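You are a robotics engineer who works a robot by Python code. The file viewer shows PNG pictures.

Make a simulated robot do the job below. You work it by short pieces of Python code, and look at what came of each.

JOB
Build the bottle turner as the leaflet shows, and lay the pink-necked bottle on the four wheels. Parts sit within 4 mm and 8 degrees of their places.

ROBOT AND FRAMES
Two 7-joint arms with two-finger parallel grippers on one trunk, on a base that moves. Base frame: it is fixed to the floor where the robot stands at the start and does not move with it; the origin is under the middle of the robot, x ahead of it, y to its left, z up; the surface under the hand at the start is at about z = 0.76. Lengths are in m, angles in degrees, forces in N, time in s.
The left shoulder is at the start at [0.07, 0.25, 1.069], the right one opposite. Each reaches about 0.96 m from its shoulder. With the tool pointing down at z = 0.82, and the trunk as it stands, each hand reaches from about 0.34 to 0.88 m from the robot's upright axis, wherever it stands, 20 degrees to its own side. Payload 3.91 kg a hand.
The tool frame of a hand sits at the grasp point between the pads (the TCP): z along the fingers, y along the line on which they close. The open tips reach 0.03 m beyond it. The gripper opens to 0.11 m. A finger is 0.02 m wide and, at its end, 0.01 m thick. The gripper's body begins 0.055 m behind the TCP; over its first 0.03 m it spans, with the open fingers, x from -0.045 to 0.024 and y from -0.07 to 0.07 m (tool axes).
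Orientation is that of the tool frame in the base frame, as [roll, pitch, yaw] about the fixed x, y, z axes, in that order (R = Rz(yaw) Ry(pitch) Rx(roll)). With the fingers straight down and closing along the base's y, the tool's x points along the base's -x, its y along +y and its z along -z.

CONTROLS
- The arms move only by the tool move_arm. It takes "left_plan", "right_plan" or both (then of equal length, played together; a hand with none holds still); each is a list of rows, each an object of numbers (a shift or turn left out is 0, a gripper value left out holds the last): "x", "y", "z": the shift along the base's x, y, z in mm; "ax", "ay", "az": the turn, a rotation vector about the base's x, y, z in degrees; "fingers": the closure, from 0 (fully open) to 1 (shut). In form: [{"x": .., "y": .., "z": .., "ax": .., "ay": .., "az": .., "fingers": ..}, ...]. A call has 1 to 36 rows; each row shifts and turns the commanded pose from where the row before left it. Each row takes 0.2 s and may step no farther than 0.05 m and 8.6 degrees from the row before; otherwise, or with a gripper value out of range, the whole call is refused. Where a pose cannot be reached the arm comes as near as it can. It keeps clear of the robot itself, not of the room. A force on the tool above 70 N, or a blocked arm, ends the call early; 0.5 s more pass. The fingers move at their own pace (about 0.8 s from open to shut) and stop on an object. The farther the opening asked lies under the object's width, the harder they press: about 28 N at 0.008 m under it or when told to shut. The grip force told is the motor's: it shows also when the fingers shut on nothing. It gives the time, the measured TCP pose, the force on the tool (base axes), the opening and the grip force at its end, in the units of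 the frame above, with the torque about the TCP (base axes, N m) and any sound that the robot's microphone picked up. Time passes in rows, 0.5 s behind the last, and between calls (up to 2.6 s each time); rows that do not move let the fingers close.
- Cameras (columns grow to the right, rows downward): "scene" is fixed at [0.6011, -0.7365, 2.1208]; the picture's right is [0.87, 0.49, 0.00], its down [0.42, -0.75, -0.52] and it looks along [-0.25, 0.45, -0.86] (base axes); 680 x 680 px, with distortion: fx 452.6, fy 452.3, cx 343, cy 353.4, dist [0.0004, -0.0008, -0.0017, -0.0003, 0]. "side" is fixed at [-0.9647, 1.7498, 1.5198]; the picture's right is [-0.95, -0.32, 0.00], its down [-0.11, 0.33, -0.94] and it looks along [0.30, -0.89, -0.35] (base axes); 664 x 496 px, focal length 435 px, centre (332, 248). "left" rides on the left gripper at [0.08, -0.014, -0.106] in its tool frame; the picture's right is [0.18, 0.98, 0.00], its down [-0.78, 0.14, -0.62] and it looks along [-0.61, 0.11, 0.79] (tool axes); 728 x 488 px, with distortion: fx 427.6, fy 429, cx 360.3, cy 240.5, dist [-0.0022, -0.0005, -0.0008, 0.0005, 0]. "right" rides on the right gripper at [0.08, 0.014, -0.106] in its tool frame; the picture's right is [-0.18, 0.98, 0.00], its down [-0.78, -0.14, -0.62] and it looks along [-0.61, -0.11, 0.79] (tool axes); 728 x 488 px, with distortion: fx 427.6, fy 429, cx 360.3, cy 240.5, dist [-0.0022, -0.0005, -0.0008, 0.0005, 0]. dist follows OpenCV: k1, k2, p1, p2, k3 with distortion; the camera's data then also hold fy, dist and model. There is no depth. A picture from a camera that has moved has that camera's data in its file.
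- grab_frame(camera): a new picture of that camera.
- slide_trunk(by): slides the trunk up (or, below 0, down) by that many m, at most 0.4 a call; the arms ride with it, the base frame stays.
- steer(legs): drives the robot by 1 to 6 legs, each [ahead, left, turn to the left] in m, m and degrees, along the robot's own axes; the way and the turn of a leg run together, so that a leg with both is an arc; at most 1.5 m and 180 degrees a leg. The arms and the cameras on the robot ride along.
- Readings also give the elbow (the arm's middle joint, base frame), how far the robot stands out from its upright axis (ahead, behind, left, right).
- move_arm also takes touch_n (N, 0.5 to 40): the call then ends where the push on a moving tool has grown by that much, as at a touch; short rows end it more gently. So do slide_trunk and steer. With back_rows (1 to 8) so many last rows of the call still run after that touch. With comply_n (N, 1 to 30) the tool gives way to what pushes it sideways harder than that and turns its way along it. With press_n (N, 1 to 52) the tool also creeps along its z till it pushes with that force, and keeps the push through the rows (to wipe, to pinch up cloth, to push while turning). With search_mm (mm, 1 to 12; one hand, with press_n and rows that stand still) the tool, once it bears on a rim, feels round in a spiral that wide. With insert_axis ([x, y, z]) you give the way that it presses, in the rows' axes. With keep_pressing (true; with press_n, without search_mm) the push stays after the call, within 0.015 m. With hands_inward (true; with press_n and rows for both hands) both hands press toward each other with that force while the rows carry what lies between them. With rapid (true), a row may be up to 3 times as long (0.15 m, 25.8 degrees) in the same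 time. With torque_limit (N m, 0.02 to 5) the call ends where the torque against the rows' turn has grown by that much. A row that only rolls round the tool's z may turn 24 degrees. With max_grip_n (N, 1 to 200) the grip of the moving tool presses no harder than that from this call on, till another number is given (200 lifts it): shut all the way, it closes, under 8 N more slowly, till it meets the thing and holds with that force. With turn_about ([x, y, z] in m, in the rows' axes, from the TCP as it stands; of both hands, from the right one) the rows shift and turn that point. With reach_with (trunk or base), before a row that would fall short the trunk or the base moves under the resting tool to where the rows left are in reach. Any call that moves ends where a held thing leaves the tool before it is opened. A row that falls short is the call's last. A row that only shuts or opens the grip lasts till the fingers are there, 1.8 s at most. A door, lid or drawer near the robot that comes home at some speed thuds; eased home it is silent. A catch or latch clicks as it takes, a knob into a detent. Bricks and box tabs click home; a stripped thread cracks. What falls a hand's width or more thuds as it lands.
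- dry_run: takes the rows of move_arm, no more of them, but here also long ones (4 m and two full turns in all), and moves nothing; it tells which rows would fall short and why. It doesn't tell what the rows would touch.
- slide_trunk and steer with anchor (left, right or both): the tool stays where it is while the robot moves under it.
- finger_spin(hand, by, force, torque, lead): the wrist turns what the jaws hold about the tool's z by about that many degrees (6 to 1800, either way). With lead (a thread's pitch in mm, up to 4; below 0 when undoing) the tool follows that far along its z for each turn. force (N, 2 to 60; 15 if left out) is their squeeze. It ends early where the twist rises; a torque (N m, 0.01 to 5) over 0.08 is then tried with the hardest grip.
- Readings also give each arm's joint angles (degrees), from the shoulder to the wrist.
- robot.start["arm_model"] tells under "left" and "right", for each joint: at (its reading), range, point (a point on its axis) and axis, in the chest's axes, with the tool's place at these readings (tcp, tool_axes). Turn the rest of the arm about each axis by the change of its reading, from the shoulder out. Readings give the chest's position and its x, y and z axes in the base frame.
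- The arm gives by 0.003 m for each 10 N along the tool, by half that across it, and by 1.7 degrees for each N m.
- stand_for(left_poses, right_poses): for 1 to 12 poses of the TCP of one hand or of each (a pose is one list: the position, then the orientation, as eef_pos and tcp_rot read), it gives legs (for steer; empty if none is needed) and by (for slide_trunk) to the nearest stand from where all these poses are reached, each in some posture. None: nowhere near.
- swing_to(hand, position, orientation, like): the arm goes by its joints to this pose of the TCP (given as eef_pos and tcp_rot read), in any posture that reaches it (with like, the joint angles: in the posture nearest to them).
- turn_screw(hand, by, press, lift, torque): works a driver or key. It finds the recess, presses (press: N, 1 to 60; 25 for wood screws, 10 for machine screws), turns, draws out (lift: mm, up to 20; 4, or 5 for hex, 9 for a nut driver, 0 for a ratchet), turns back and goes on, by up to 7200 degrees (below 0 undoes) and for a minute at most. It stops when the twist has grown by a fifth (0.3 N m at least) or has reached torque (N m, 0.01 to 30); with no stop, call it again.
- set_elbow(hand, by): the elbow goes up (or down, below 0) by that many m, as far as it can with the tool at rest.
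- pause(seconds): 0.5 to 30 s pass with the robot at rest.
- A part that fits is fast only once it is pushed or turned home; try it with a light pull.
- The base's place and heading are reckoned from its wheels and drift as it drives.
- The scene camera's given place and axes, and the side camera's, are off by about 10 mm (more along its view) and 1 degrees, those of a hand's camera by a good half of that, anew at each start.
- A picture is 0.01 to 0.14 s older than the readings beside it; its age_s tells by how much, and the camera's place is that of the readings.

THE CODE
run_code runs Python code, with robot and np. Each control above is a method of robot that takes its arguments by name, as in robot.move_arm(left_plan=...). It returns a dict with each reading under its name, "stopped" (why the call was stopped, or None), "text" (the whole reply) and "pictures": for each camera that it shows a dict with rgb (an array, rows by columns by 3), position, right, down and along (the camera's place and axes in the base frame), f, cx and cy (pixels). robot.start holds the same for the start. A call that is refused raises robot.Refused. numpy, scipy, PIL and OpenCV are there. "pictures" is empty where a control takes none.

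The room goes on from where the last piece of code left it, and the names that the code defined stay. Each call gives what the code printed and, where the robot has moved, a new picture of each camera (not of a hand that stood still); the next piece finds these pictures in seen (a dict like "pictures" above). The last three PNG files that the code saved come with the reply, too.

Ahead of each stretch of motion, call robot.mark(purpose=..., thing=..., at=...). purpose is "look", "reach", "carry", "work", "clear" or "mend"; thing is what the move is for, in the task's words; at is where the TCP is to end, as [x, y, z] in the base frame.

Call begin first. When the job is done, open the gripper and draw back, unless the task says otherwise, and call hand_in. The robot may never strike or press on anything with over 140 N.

Request:
begin()

```text
The code runs in /workdir/runs/start0.
clock: 0.0
left_eef_pos: [0.417, 0.0793, 1.0948]
left_tcp_rot: [179.9, -0.2, -180.0]
left_ft_force: [0.5, 0.5, 0.4]
left_torque: [0.04, 0.01, 0.01]
left_opening: 0.11
left_grip_force: 0.1
left_joint angles: [97.1, 26.3, -61.1, 116.5, 111.5, -115.1, 96.6]
left_elbow: [0.4324, 0.4104, 1.1241]
right_eef_pos: [0.4848, -0.3387, 1.0231]
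right_tcp_rot: [180.0, -0.1, 180.0]
right_ft_force: [-0.6, -0.8, -0.1]
right_torque: [0.0, -0.01, 0.0]
right_opening: 0.1103
right_grip_force: 0.0
right_joint angles: [82.7, 62.3, -57.0, 115.8, -81.2, 115.2, -125.6]
right_elbow: [0.2689, -0.5967, 1.0553]
trunk travel left (down, up): [-0.504, 0.436]
robot x, y, heading: [0.0007, -0.0007, -0.1]
stands out: [0.541, 0.29, 0.49, 0.68]
chest position: [0.005, -0.0014, 1.0691]
chest axes: [[1.0, 0.0, -0.0036], [0.0, 1.0, 0.001], [0.0036, -0.001, 1.0]]
at 0 s; pictures: scene, right, left, side
```

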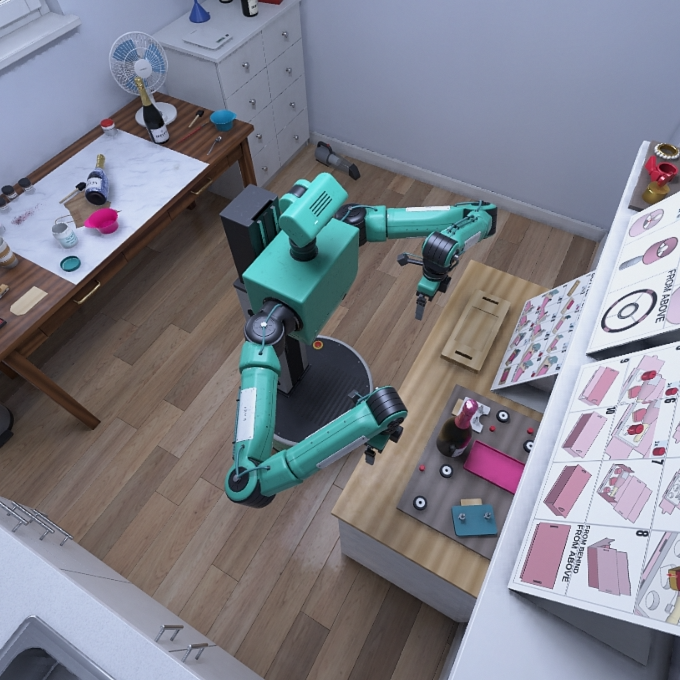

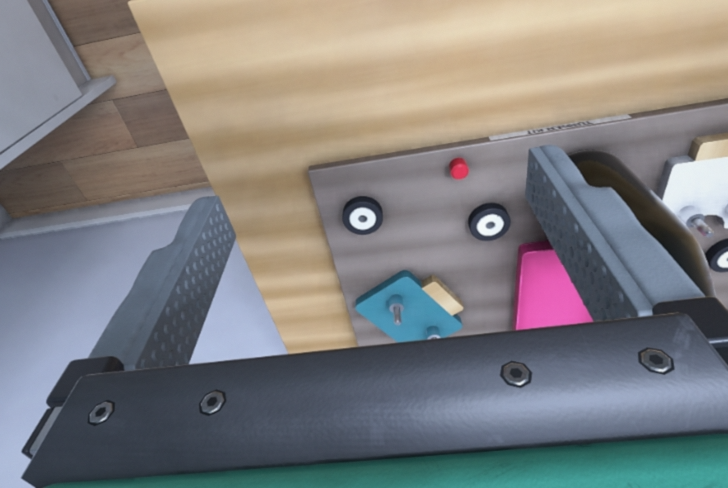

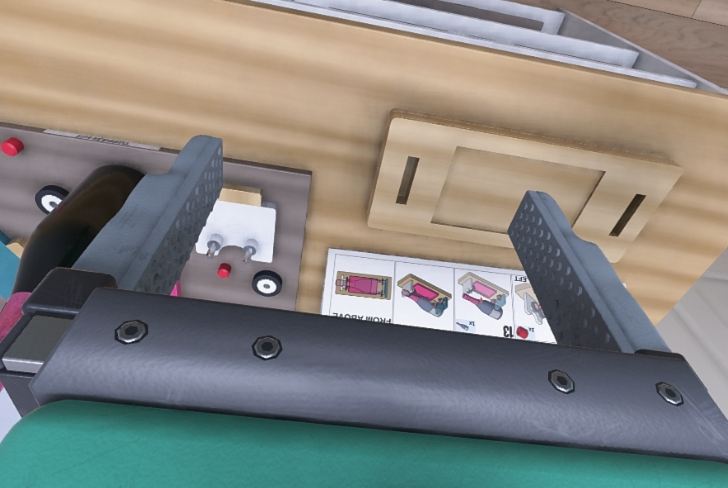

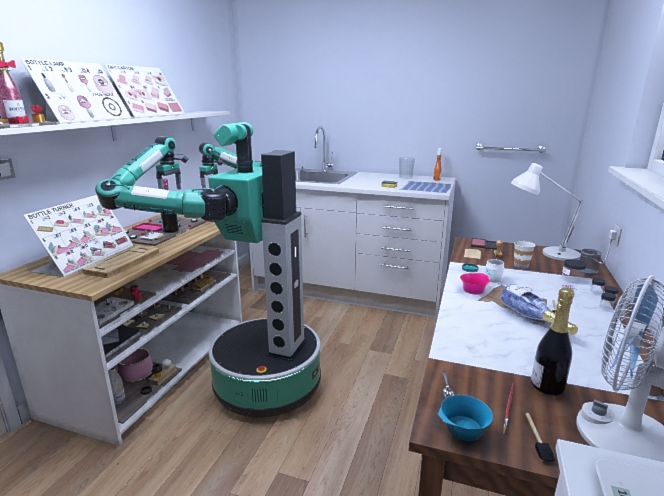

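```python
import numpy as np, cv2
from PIL import Image
print(robot.start.keys())
P=robot.start['pictures']
for k,v in P.items():
    print(k,{a:(b if a!='rgb' else b.shape) for a,b in v.items()})
def crop(p,x0,y0,x1,y1,s,name):
    im=p['rgb'] if isinstance(p,dict) else p
    c=cv2.resize(np.ascontiguousarray(im[y0:y1,x0:x1]),None,fx=s,fy=s,interpolation=cv2.INTER_CUBIC)
    Image.fromarray(c).save(name)
crop(P['scene'],380,240,620,570,4,'a.png')
crop(P['side'],10,180,200,300,6,'b.png')
crop(P['left'],150,100,700,360,2.5,'c.png')
print(robot.start['arm_model'])
```

```text
dict_keys(['stopped', 'text', 'clock', 'left_eef_pos', 'left_tcp_rot', 'left_ft_force', 'left_torque', 'left_opening', 'left_grip_force', 'left_joint angles', 'left_elbow', 'right_eef_pos', 'right_tcp_rot', 'right_ft_force', 'right_torque', 'right_opening', 'right_grip_force', 'right_joint angles', 'right_elbow', 'trunk travel left (down, up)', 'robot x, y, heading', 'stands out', 'chest position', 'chest axes', 'pictures', 'arm_model'])
scene {'position': array([ 0.6011, -0.7365,  2.1208]), 'right': array([0.8735, 0.4868, 0.    ]), 'down': array([ 0.4163, -0.747 , -0.5184]), 'along': array([-0.2524,  0.4528, -0.8551]), 'f': 452.6, 'cx': 343.0, 'cy': 353.4, 'fy': 452.3, 'dist': array([ 0.0004, -0.0008, -0.0017, -0.0003,  0.    ]), 'model': 'radial', 'age_s': 0.087, 'rgb': (680, 680, 3)}
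right {'position': array([ 0.4045, -0.323 ,  1.1279]), 'right': array([0.1787, 0.9839, 0.    ]), 'down': array([ 0.7751, -0.1408,  0.6159]), 'along': array([ 0.6059, -0.11  , -0.7878]), 'f': 427.6, 'cx': 360.3, 'cy': 240.5, 'fy': 429.0, 'dist': array([-0.0022, -0.0005, -0.0008,  0.0005,  0.    ]), 'model': 'radial', 'age_s': 0.027, 'rgb': (488, 728, 3)}
left {'position': array([0.337 , 0.0644, 1.2007]), 'right': array([-1.796e-01,  9.837e-01,  6.000e-04]), 'down': array([0.775 , 0.1412, 0.616 ]), 'along': array([ 0.6059,  0.1112, -0.7877]), 'f': 427.6, 'cx': 360.3, 'cy': 240.5, 'fy': 429.0, 'dist': array([-0.0022, -0.0005, -0.0008,  0.0005,  0.    ]), 'model': 'radial', 'age_s': 0.027, 'rgb': (488, 728, 3)}
side {'position': array([-0.9647,  1.7498,  1.5198]), 'right': array([-0.9472, -0.3206,  0.    ]), 'down': array([-0.1108,  0.3273, -0.9384]), 'along': array([ 0.3009, -0.8889, -0.3455]), 'f': 435.2, 'cx': 332.0, 'cy': 248.0, 'age_s': 0.092, 'rgb': (496, 664, 3)}
{'left': {'at': [97.07, 26.3, -61.07, 116.49, 111.48, -115.05, 96.63], 'range': [[-66.0, 170.0], [-23.0, 147.0], [-147.0, 147.0], [2.0, 144.0], [-164.0, 164.0], [-115.0, 115.0], [-172.0, 172.0]], 'point': [[0.0662, 0.1754, 0.0004], [0.0662, 0.251, 0.0003], [0.1729, 0.3042, 0.0139], [0.4283, 0.4126, 0.0562], [0.4344, 0.307, 0.1131], [0.4075, 0.0807, 0.2197], [0.4078, 0.0807, 0.1647]], 'axis': [[0.0, -1.0, 0.001], [-0.1267, 0.001, 0.9919], [-0.8893, -0.4431, -0.1132], [0.3234, -0.4344, -0.8406], [0.1073, 0.8995, -0.4236], [-0.9933, 0.1155, -0.0062], [-0.0062, 0.0009, 1.0]], 'slides': [False, False, False, False, False, False, False], 'tcp': [0.4086, 0.0806, 0.0297], 'tool_axes': [[-1.0, 0.0001, -0.0062], [0.0001, 1.0, -0.0009], [0.0062, -0.0009, -1.0]]}, 'right': {'at': [82.69, 62.33, -57.02, 115.78, -81.21, 115.18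, -125.59], 'range': [[-66.0, 170.0], [-23.0, 147.0], [-147.0, 147.0], [2.0, 144.0], [-164.0, 164.0], [-115.0, 115.0], [-172.0, 172.0]], 'point': [[0.0662, -0.1734, 0.0007], [0.0662, -0.249, 0.0008], [0.1215, -0.3553, -0.006], [0.2666, -0.5954, -0.0129], [0.3439, -0.5208, 0.0407], [0.4758, -0.3355, 0.1483], [0.4761, -0.3356, 0.0933]], 'axis': [[0.0, -1.0, 0.001], [-0.1237, -0.001, -0.9923], [0.4609, -0.8857, -0.0566], [-0.3746, -0.2519, 0.8923], [0.524, 0.7364, 0.4279], [-0.8132, 0.582, -0.0058], [0.0063, -0.0012, -1.0]], 'slides': [False, False, False, False, False, False, False], 'tcp': [0.477, -0.3357, -0.0417], 'tool_axes': [[-1.0, 0.0001, -0.0063], [0.0001, 1.0, -0.0012], [0.0063, -0.0012, -1.0]]}}
at 0 s; pictures: a.png, b.png, c.png
```

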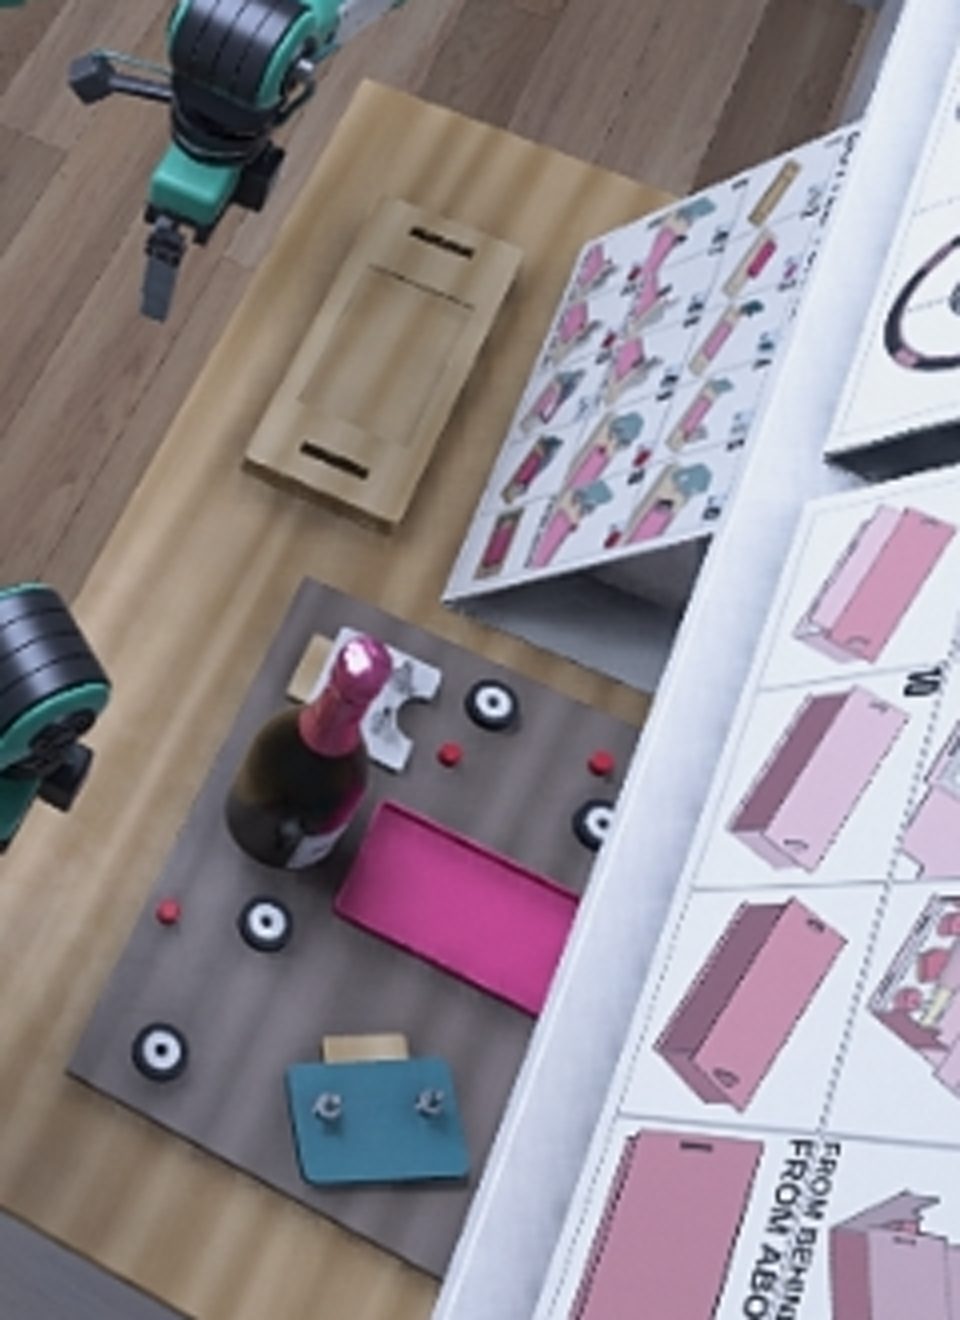

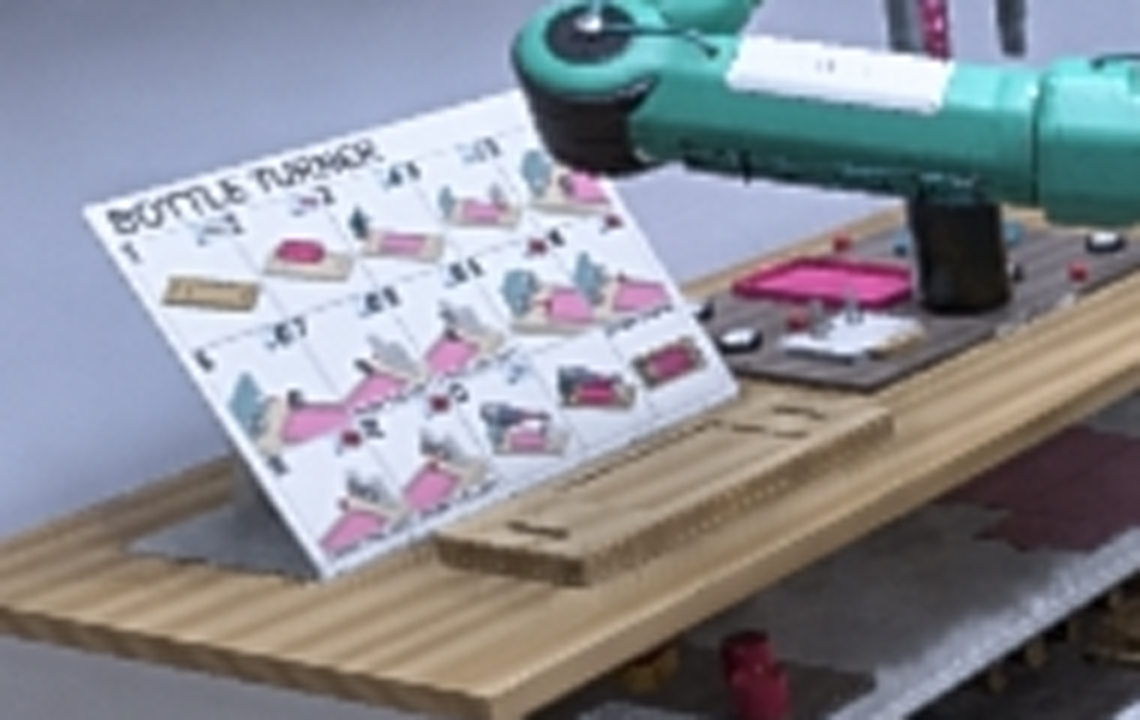

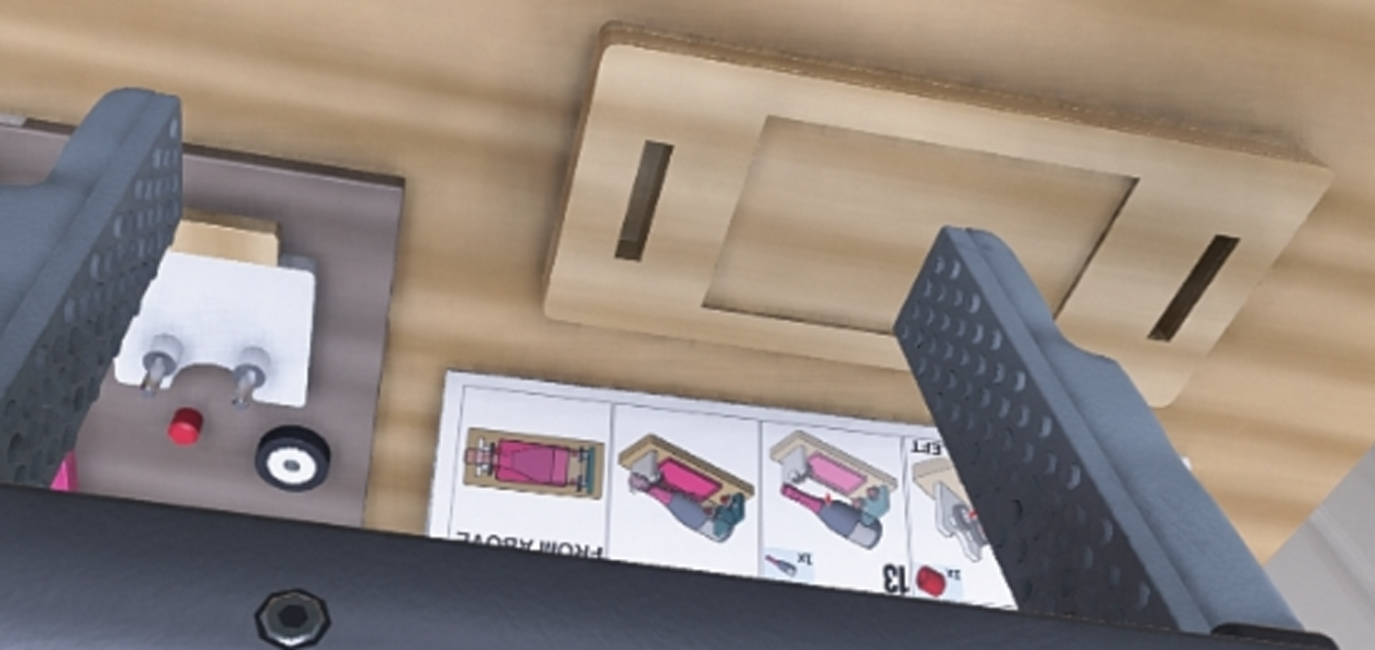

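```python
from scipy.spatial.transform import Rotation as Rot
np.set_printoptions(precision=4,suppress=True,linewidth=150)
def Kd(p):
    K=np.array([[p['f'],0,p['cx']],[0,p.get('fy',p['f']),p['cy']],[0,0,1.]])
    return K,np.array(p.get('dist',np.zeros(5)),float)
def Rc(p):
    M=np.stack([p['right'],p['down'],p['along']],1)
    u,s,vt=np.linalg.svd(M); return u@vt
def ray(p,u,v):
    K,d=Kd(p)
    n=cv2.undistortPoints(np.array([[[u,v]]],float),K,d)[0,0]
    r=Rc(p)@np.array([n[0],n[1],1.]); return np.array(p['position'],float),r/np.linalg.norm(r)
def onz(p,u,v,z):
    o,r=ray(p,u,v); return o+r*(z-o[2])/r[2]
def proj(p,X):
    K,d=Kd(p); X=np.atleast_2d(np.array(X,float))
    c=(X-p['position'])@Rc(p)
    return cv2.projectPoints(c,np.zeros(3),np.zeros(3),K,d)[0][:,0]
def tri(obs):
    A=np.zeros((3,3));b=np.zeros(3);rs=[]
    for p,u,v in obs:
        o,r=ray(p,u,v);M=np.eye(3)-np.outer(r,r);A+=M;b+=M@o;rs.append((o,M))
    X=np.linalg.solve(A,b); return X,[round(float(np.linalg.norm(M@(X-o))),4) for o,M in rs]
S=P['scene'];D=P['side'];L0=P['left'];R0=P['right']
sa=lambda x,y:(S,380+x/4-.375,240+y/4-.375)
db=lambda x,y:(D,10+x/6-.42,180+y/6-.42)
lc=lambda x,y:(L0,150+x/2.5-.3,100+y/2.5-.3)
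print('leaflet BR',tri([sa(443,601),db(740,392),lc(447,370)]))
print('leaflet BL',tri([sa(586,246),db(325,578)]))
print('leaflet TL',tri([sa(880,113),db(82,208)]))
print('base near-right',tri([sa(245,459),db(893,412),lc(605,43)]))
print('base near-left',tri([sa(385,198),db(585,560),lc(1335,170)]))
print('base far-right',tri([sa(398,523),lc(543,315)]))
print('base far-left',tri([sa(524,246),db(435,535),lc(1172,408)]))
print('wheel',tri([sa(491,703),db(738,338),lc(292,465)]))
print('cap',tri([sa(450,753),db(797,317),lc(184,430)]))
print('wheelR1',tri([sa(160,1050),(R0,362,217)]))
print('wheelR2',tri([sa(265,922),(R0,489,224)]))
print('capR',tri([sa(168,910),(R0,459,170)]))
print('mat corner',tri([sa(305,577),lc(404,180),db(868,385)]))
print('mat corner',tri([sa(67,1072),(R0,308,168)]))
for n,q in dict(tl=(362,80),tray1=(385,803),tray2=(336,905),blue=(378,1120),wheel4=(600,823),cap3=(601,762),bottle=(290,825)).items():
    print(n,onz(*sa(*q),0.775))
print('table corner',onz(S,331,511,0.76))
crop(P['scene'],420,380,540,550,7,'a.png')
crop(P['right'],290,100,728,360,3,'b.png')
crop(P['side'],0,30,260,450,3,'c.png')
```

```text
leaflet BR (array([0.6917, 0.0871, 0.7647]), [0.0118, 0.0117, 0.0001])
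leaflet BL (array([0.6833, 0.5033, 0.7678]), [0.0117, 0.0117])
leaflet TL (array([0.8307, 0.5026, 1.0296]), [0.0105, 0.0105])
base near-right (array([0.4964, 0.1261, 0.782 ]), [0.0094, 0.0102, 0.0008])
base near-left (array([0.4968, 0.4517, 0.785 ]), [0.0134, 0.0123, 0.0018])
base far-right (array([0.6383, 0.131 , 0.7842]), [0.0052, 0.0052])
base far-left (array([0.6309, 0.4542, 0.7887]), [0.0135, 0.013, 0.0007])
wheel (array([0.7567, 0.0112, 0.7819]), [0.0088, 0.0102, 0.0016])
cap (array([ 0.7415, -0.046 ,  0.7839]), [0.0093, 0.0098, 0.0016])
wheelR1 (array([ 0.6425, -0.362 ,  0.784 ]), [0.0027, 0.0027])
wheelR2 (array([ 0.6736, -0.2386,  0.7831]), [0.003, 0.003])
capR (array([ 0.6061, -0.2663,  0.7857]), [0.003, 0.003])
mat corner (array([0.5833, 0.0522, 0.7693]), [0.01, 0.0017, 0.0089])
mat corner (array([ 0.5899, -0.4044,  0.7676]), [0.0031, 0.0031])
tl [0.4332 0.6026 0.775 ]
tray1 [ 0.7202 -0.0996  0.775 ]
tray2 [ 0.7165 -0.1942  0.775 ]
blue [ 0.7998 -0.3262  0.775 ]
wheel4 [ 0.8715 -0.0341  0.775 ]
cap3 [0.8571 0.0153 0.775 ]
bottle [ 0.6622 -0.1523  0.775 ]
table corner [ 0.4301 -0.5012  0.76  ]
at 0 s; pictures: a.png, b.png, c.png
```

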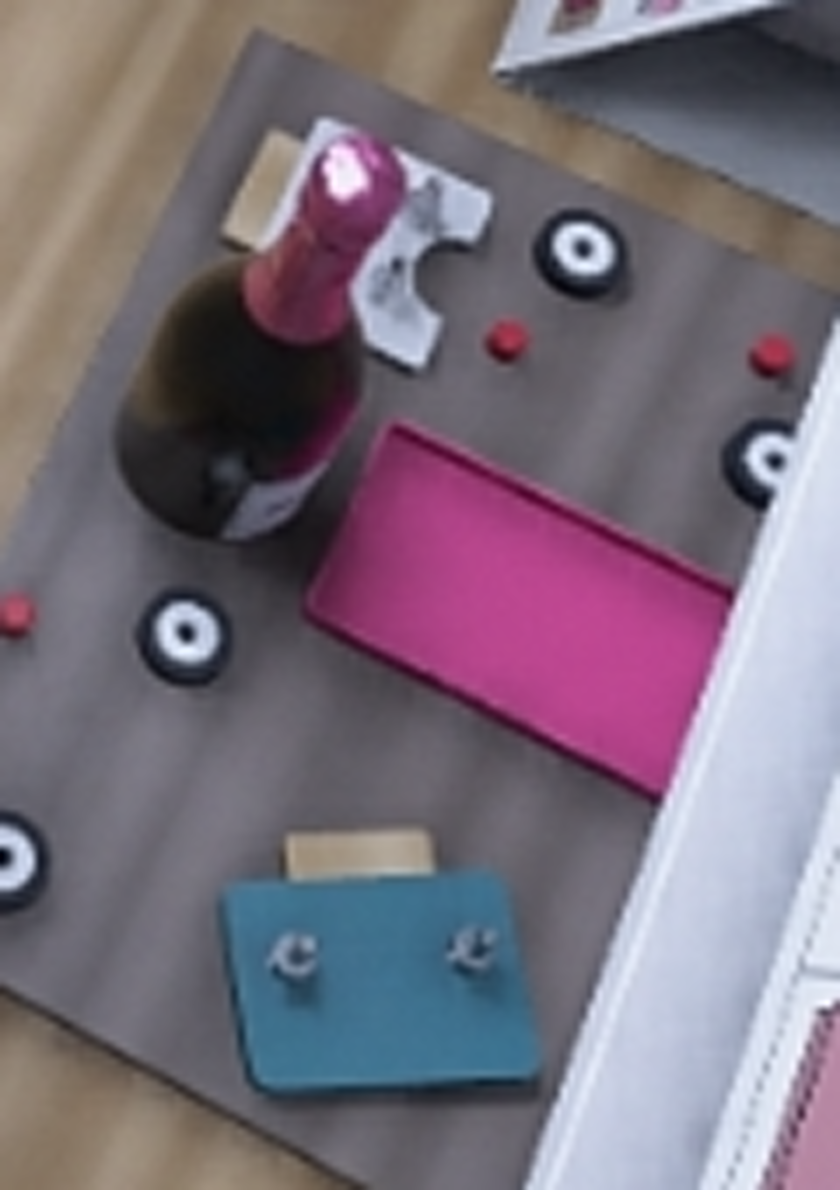

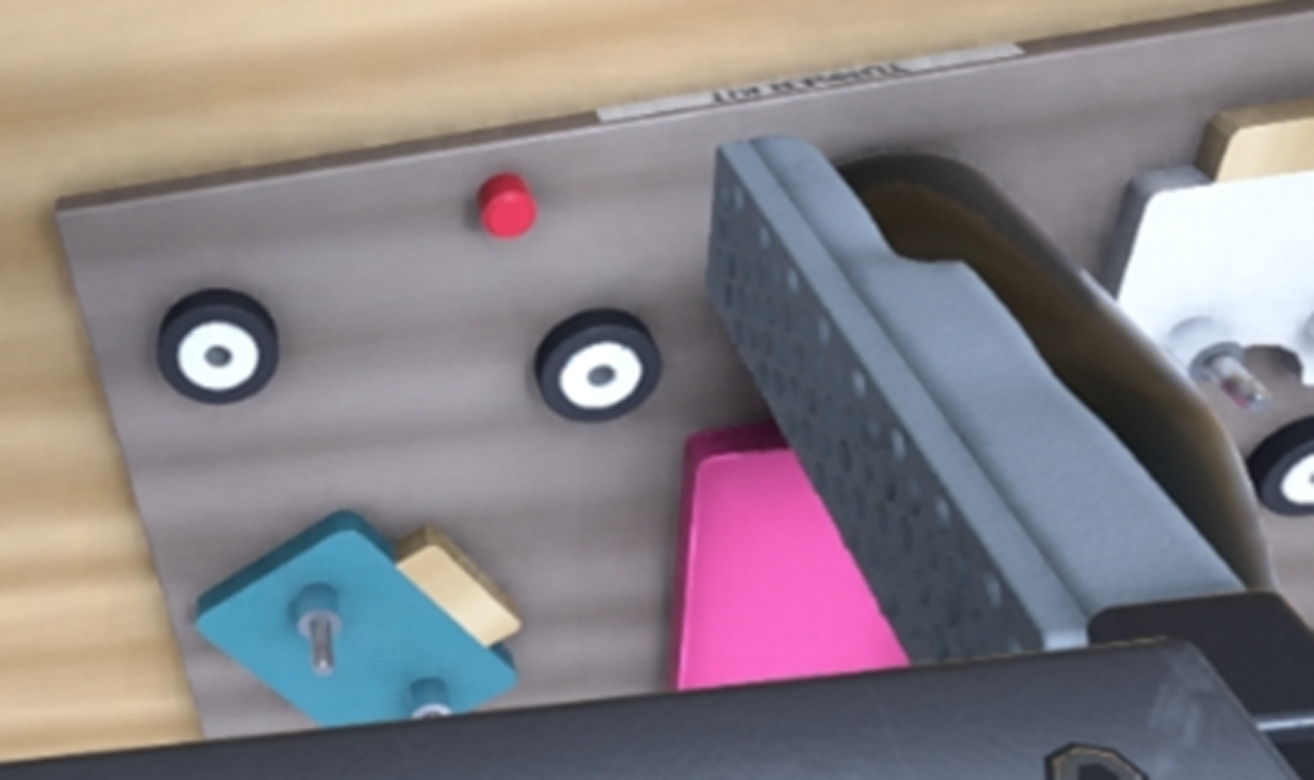

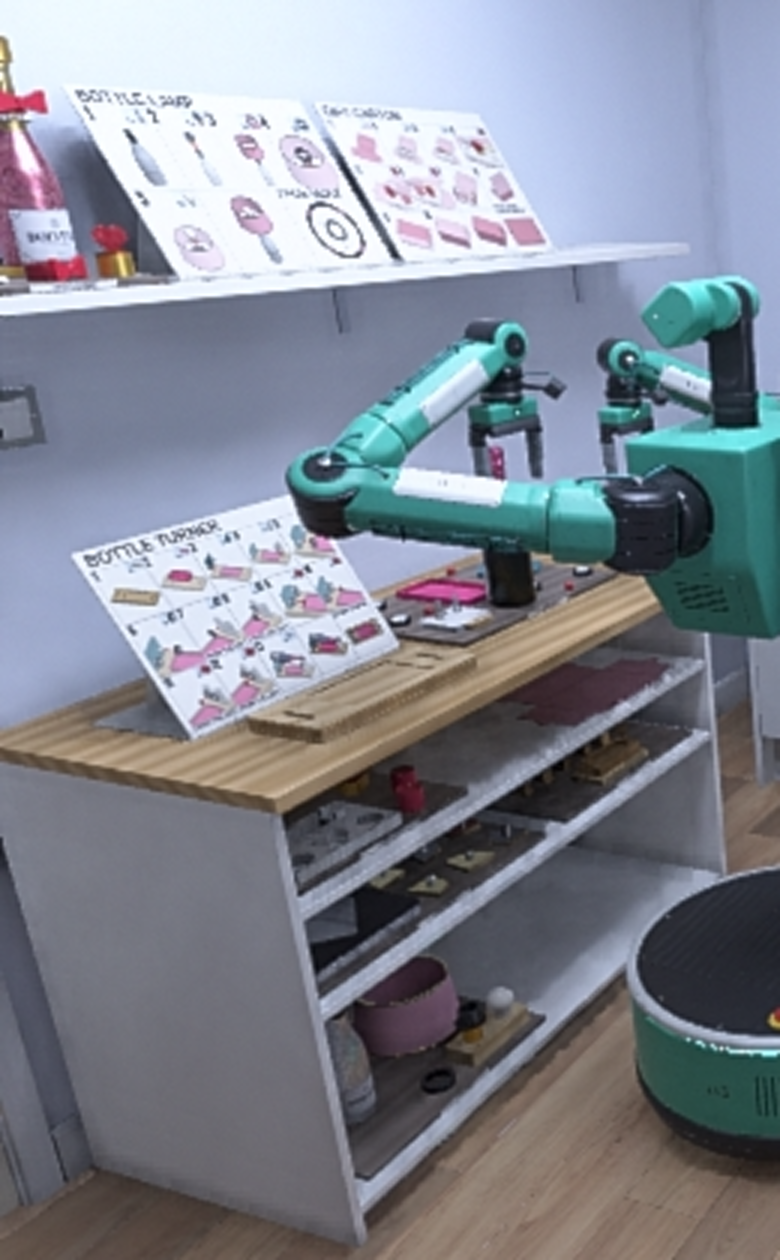

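```python
last=dict(robot.start)
def Rof(rpy): return Rot.from_euler('xyz',rpy,degrees=True).as_matrix()
def rpy(R): return Rot.from_matrix(R).as_euler('xyz',degrees=True)
def rv(v): return Rot.from_rotvec(np.array(v,float),degrees=True).as_matrix()
def pose(h,r=None):
    r=r or last
    return np.array(r[h+'_eef_pos'],float),Rof(r[h+'_tcp_rot'])
RD=np.diag([-1.,1,-1])
CAM={}
for h in('left','right'):
    p,R=pose(h); CAM[h]=(R.T@(P[h]['position']-p),R.T@Rc(P[h])); print(h,CAM[h])
def vcam(h,p,R):
    c=dict(P[h]); c['position']=p+R@CAM[h][0]; M=R@CAM[h][1]
    c['right'],c['down'],c['along']=M.T; return c
def row(dp,dR,f=None):
    a=Rot.from_matrix(dR).as_rotvec(degrees=True)
    d=dict(x=float(dp[0]*1e3),y=float(dp[1]*1e3),z=float(dp[2]*1e3),ax=float(a[0]),ay=float(a[1]),az=float(a[2]))
    if f is not None: d['fingers']=float(np.clip(f,0,1))
    return d
def dry(h,wps,start=None):
    p,R=start or pose(h); rows=[]
    for w in wps:
        rows.append(row(np.array(w[0])-p,w[1]@R.T)); p,R=np.array(w[0],float),w[1]
    return robot.dry_run(**{h+'_plan':rows})
LF=np.array([[0.69,0.085,0.765],[0.69,0.505,0.765],[0.835,0.505,1.025],[0.835,0.085,1.025]])
el=np.radians(-22)
al=np.array([np.cos(el),0,np.sin(el)]); rt=np.array([0,1.,0]); dn=np.cross(al,rt)
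M=np.stack([rt,dn,al],1); Rl=M@CAM['left'][1].T
cp=np.array([0.405,0.235,1.125]); pl=cp-Rl@CAM['left'][0]
print(pl,rpy(Rl)); print(proj(vcam('left',pl,Rl),LF))
r=dry('left',[(pl,Rl)]); print(r)
```

```text
left (array([ 0.0804, -0.0147, -0.1056]), array([[ 0.1797, -0.7728, -0.6086],
       [ 0.9837,  0.1422,  0.1098],
       [ 0.0017, -0.6185,  0.7858]]))
right (array([ 0.0805,  0.0157, -0.1047]), array([[-0.1787, -0.7741, -0.6074],
       [ 0.9839, -0.1408, -0.11  ],
       [-0.0003, -0.6172,  0.7868]]))
[0.5284 0.2352 1.0739] [174.0297  29.2454 168.117 ]
[[199.7859  -3.542 ]
 [649.6172  -3.6895]
 [624.9324 307.5607]
 [213.4061 307.631 ]]
{'stopped': None, 'text': 'every row is in reach', 'every row is in reach': '', 'pictures': {}}
at 0 s; pictures: scene, side
```

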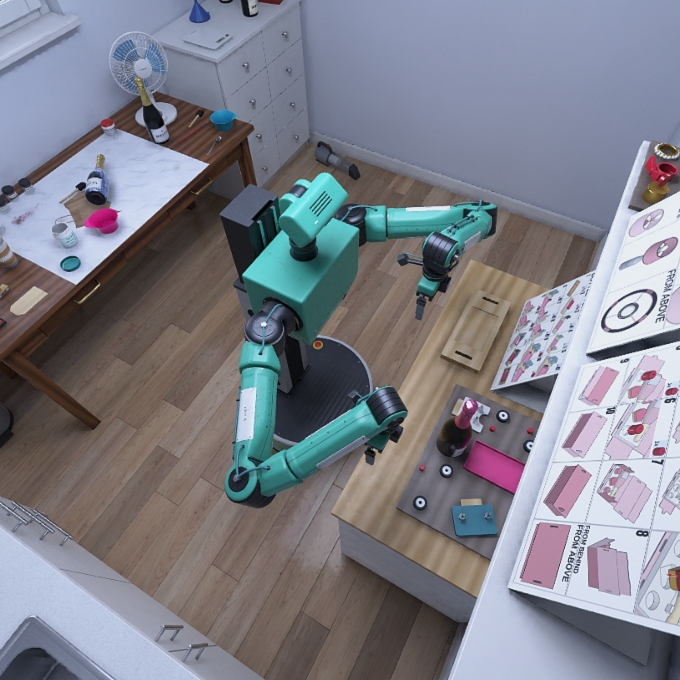

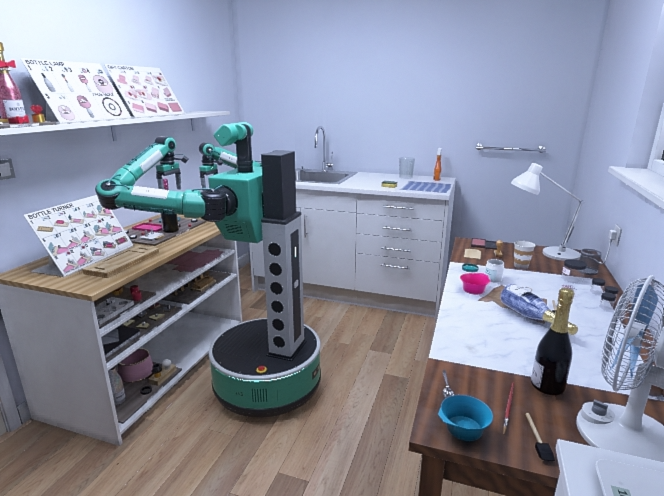

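```python
from scipy.spatial.transform import Slerp
from scipy.ndimage import gaussian_filter1d
import pickle
SH=[]   # stored hand pictures: (hand, pic, p, R, base pose, opening)
def store(r,hs):
    for h in hs:
        if h in r.get('pictures',{}):
            p,R=pose(h,r); SH.append(dict(h=h,pic=r['pictures'][h],p=p,R=R,base=r['robot x, y, heading'],op=r[h+'_opening']))
            print('shot',len(SH)-1,h)
store(robot.start,['left','right'])
def path(p0,R0,wps,v=0.04,w=7.5,n=None,blend=0.02):
    """smooth path through waypoints (p,R); returns list of poses"""
    Ps=[np.array(p0,float)]+[np.array(q[0],float) for q in wps]; Rs=[R0]+[q[1] for q in wps]
    T=[0]
    for i in range(1,len(Ps)):
        a=np.linalg.norm(Rot.from_matrix(Rs[i]@Rs[i-1].T).as_rotvec(degrees=True))
        T.append(T[-1]+max(np.linalg.norm(Ps[i]-Ps[i-1])/v,a/w,1e-3))
    T=np.array(T); tt=np.linspace(0,T[-1],801)
    pp=np.stack([np.interp(tt,T,np.array(Ps)[:,k]) for k in range(3)],1)
    if len(wps)>1 and blend>0:
        sg=min(blend/v/(T[-1]/800),100); m=int(4*sg)+1
        ext=np.vstack([2*pp[0]-pp[m:0:-1],pp,2*pp[-1]-pp[-2:-m-2:-1]])
        pp=gaussian_filter1d(ext,sg,axis=0)[m:-m]; pp[0]=Ps[0]; pp[-1]=Ps[-1]
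    sl=Slerp(T,Rot.from_matrix(Rs))
    def wts(n):
        i=np.arange(n); return np.minimum(1,np.minimum((i+1)/2.5,(n-i)/2.5))
    if n is None:
        n=1
        while wts(n).sum()<T[-1]: n+=1
    s=np.cumsum(wts(n)); s=np.clip(s/s[-1]*T[-1],0,T[-1])
    return [(np.array([np.interp(t,tt,pp[:,k]) for k in range(3)]),sl(t).as_matrix()) for t in s]
def rows_of(p,R,poses,f=None,fat=0):
    rows=[]
    for i,(q,Q) in enumerate(poses):
        rows.append(row(q-p,Q@R.T,f if (f is not None and i>=fat*len(poses)) else None)); p,R=q,Q
    return rows
def show(r,hs=('left','right')):
    print('t',r.get('clock'),'stopped:',r['stopped'],'base',r.get('robot x, y, heading'),'chest z',r['chest position'][2])
    for h in hs:
        print(' ',h,r[h+'_eef_pos'],r[h+'_tcp_rot'],'F',r[h+'_ft_force'],'T',r[h+'_torque'],'op',r[h+'_opening'],'g',r[h+'_grip_force'],'\n    q',r[h+'_joint angles'],'elb',r[h+'_elbow'])
    for k in r:
        if k not in robot.start: print('  *',k,r[k])
def upd(r,hs):
    global last
    last=dict(last); last.update(r); show(r,hs); store(r,hs); return r
def fo(w): return 1-w/0.11
def go(h,wps,f=None,fat=0,v=0.04,w=7.5,blend=0.02,tail=0,**kw):
    p,R=pose(h); rows=rows_of(p,R,path(p,R,wps,v,w,blend=blend),f,fat)+[{}]*tail
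    for i in range(0,len(rows),36):
        r=upd(robot.move_arm(**{h+'_plan':rows[i:i+36]},**kw),[h])
        if r['stopped']: break
    q,Q=pose(h); print('  err mm',(q-np.array(wps[-1][0]))*1e3,'deg',Rot.from_matrix(Q@wps[-1][1].T).as_rotvec(degrees=True))
    return r
pl2=pl+np.array([0,0.005,-0.008])
robot.mark(purpose='look',thing='leaflet',at=pl2.tolist())
go('left',[(pl2,Rl)])
def avg(h,n=6):
    ps=[robot.grab_frame(camera=h)['pictures'][h] for i in range(n)]
    p=dict(ps[-1]); p['rgb']=np.mean([q['rgb'].astype(float) for q in ps],0).round().astype(np.uint8); return p
SH[-1]['pic']=avg('left')
im=SH[-1]['pic']['rgb'][::-1,::-1]
crop(im,60,170,550,488,3.2,'a.png')
```

```text
shot 0 left
shot 1 right
t 2.5 stopped: None base [0.0007, -0.0007, -0.1] chest z 1.069
  left [0.5271, 0.241, 1.0671] [173.9, 29.0, 167.9] F [0.1, -0.4, -0.1] T [0.01, 0.0, 0.01] op 0.11 g 0.0 
    q [105.8, 56.5, -79.6, 124.5, 82.8, -93.4, 56.7] elb [0.2997, 0.5733, 1.1371]
  * left joints allow a turn about the tool's z of [230.0, -110.0]
  err mm [-1.3002  0.7807  1.1799] deg [ 0.1618  0.2165 -0.1539]
at 2 s; pictures: scene, left, side, a.png
```

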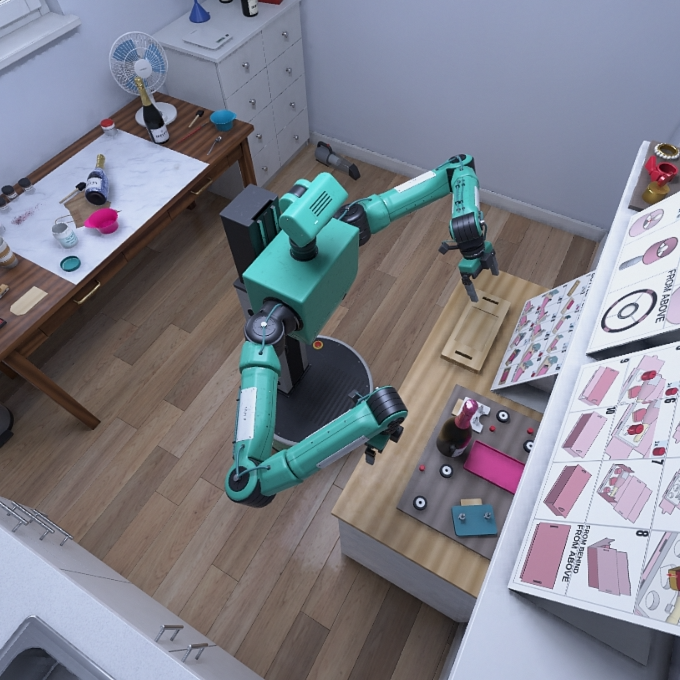

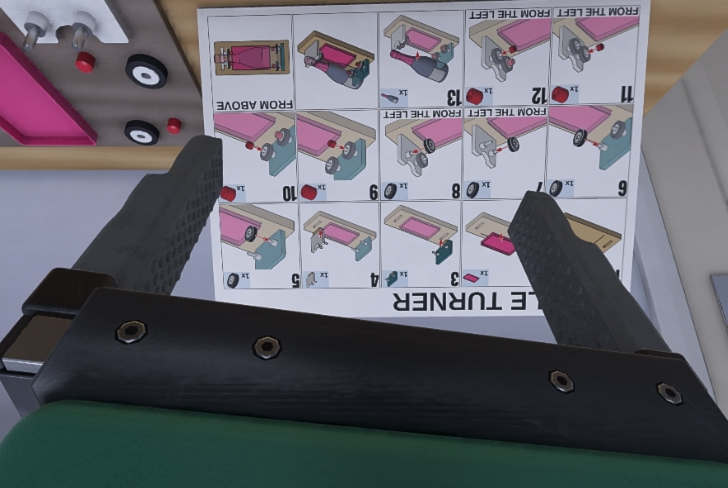

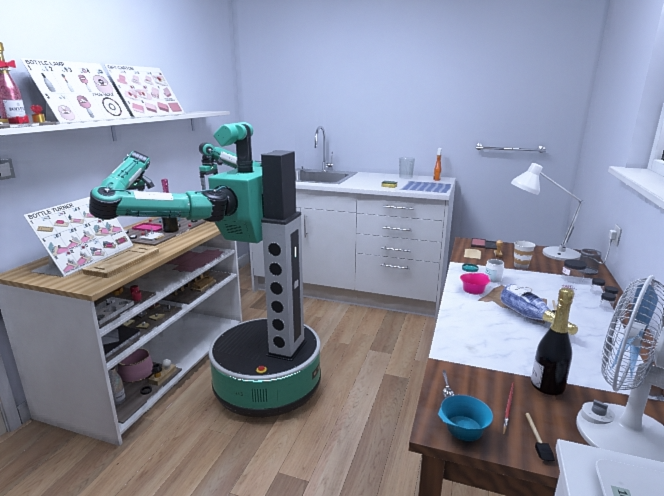

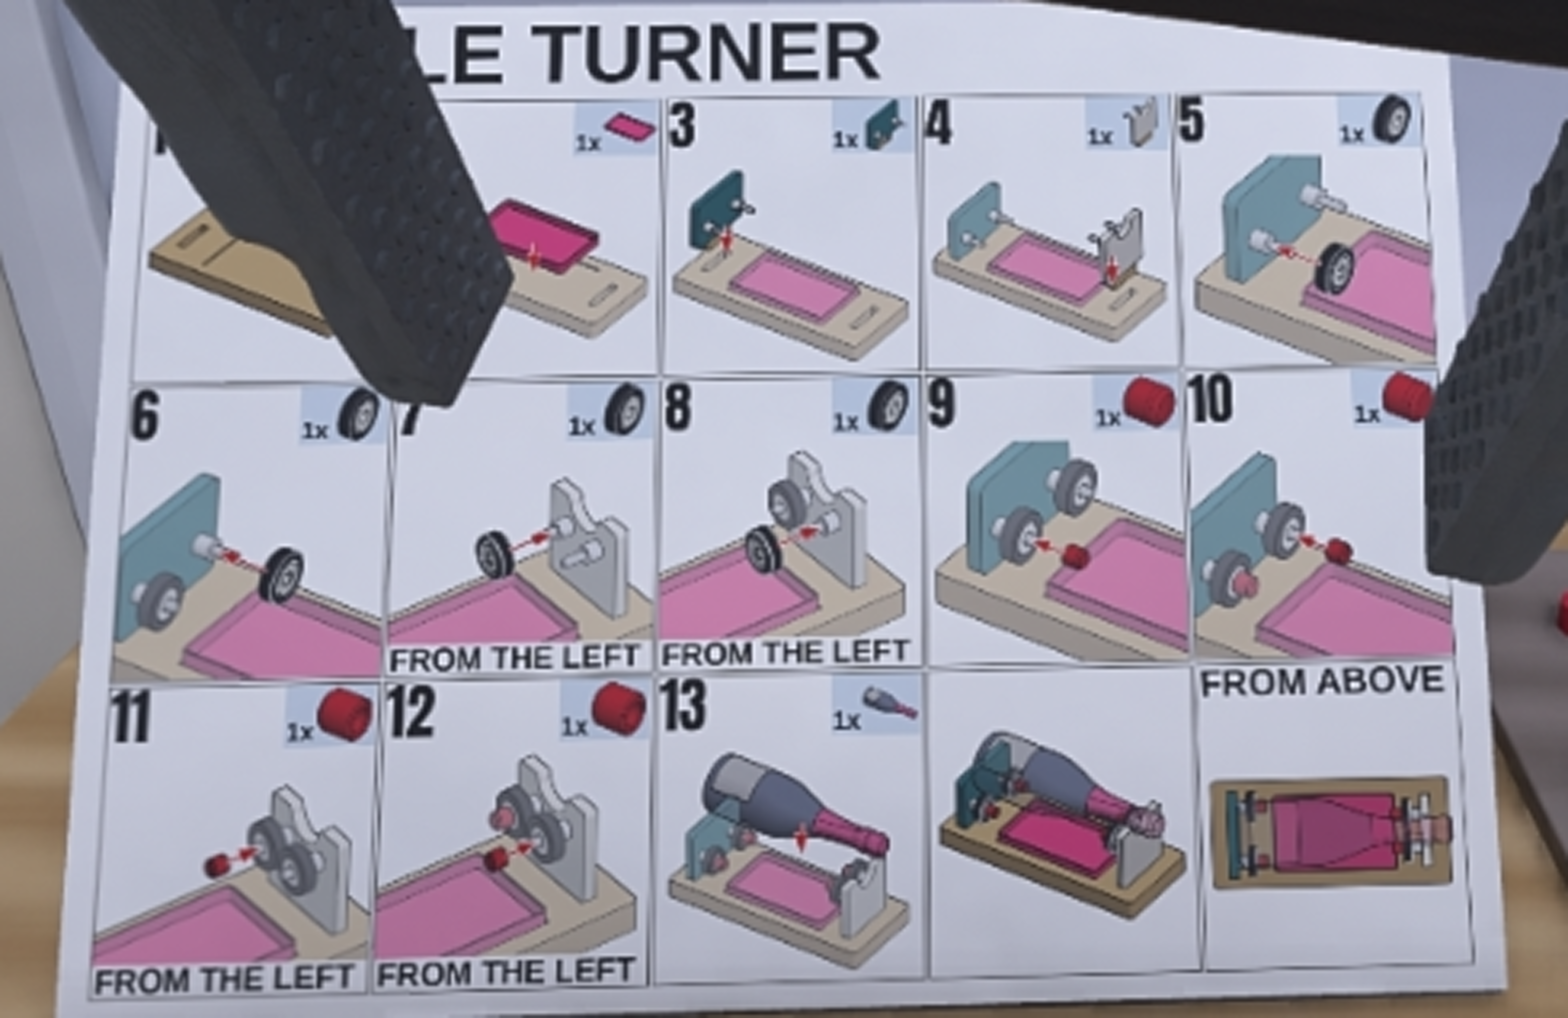

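```python
L1=SH[1]['pic']; SH[1]['pic']=avg('right'); R0=SH[1]['pic']
def snap(h,n=5):
    p,R=pose(h); SH.append(dict(h=h,pic=avg(h,n),p=p,R=R,base=last['robot x, y, heading'],op=last[h+'_opening'])); print('shot',len(SH)-1,h); return SH[-1]['pic']
L1=snap('left',10)
def store(r,hs): pass
for s in SH:
    print(s['h'],s['R'].T@(s['pic']['position']-s['p']),(s['R'].T@Rc(s['pic'])).ravel())
g=robot.grab_frame(camera='left'); print(g['text']); print(g.keys())
im=L1['rgb'][::-1,::-1]
crop(im,260,375,530,480,6,'a.png')
crop(L1,0,0,220,180,6,'b.png')
S=avg('scene',10); D=avg('side',10)
crop(D,110,165,230,260,10,'c.png')
for n,q in dict(sR=[(645,140),(673,144),(641,261),(614,258)],sL=[(1217,235),(1240,238),(1169,341),(1146,338)],rec=[(768,115),(1140,178),(702,305)],base=[(605,43),(1335,170),(1172,408),(543,315)]).items():
    print(n); print(np.array([onz(*lc(*a),0.782) for a in q]))
```

```text
shot 2 left
left [ 0.0804 -0.0147 -0.1056] [ 0.1797 -0.7728 -0.6086  0.9837  0.1422  0.1098  0.0017 -0.6185  0.7858]
right [ 0.0803  0.016  -0.1051] [-0.1787 -0.7747 -0.6065  0.9839 -0.1409 -0.1099 -0.0003 -0.6164  0.7874]
left [ 0.0812 -0.015  -0.1062] [ 0.1814 -0.7737 -0.607   0.9834  0.1412  0.114  -0.0025 -0.6176  0.7865]
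taken
dict_keys(['stopped', 'text', 'taken', 'pictures'])
sR
[[0.5363 0.1529 0.782 ]
 [0.536  0.1653 0.782 ]
 [0.5967 0.1664 0.782 ]
 [0.5973 0.1536 0.782 ]]
sL
[[0.5358 0.4227 0.782 ]
 [0.5353 0.4341 0.782 ]
 [0.5957 0.4343 0.782 ]
 [0.596  0.4221 0.782 ]]
rec
[[0.5157 0.2013 0.782 ]
 [0.5151 0.3724 0.782 ]
 [0.6158 0.2013 0.782 ]]
base
[[0.4973 0.1263 0.782 ]
 [0.4961 0.4548 0.782 ]
 [0.6354 0.4596 0.782 ]
 [0.6353 0.1273 0.782 ]]
at 2 s; pictures: a.png, b.png, c.png
```

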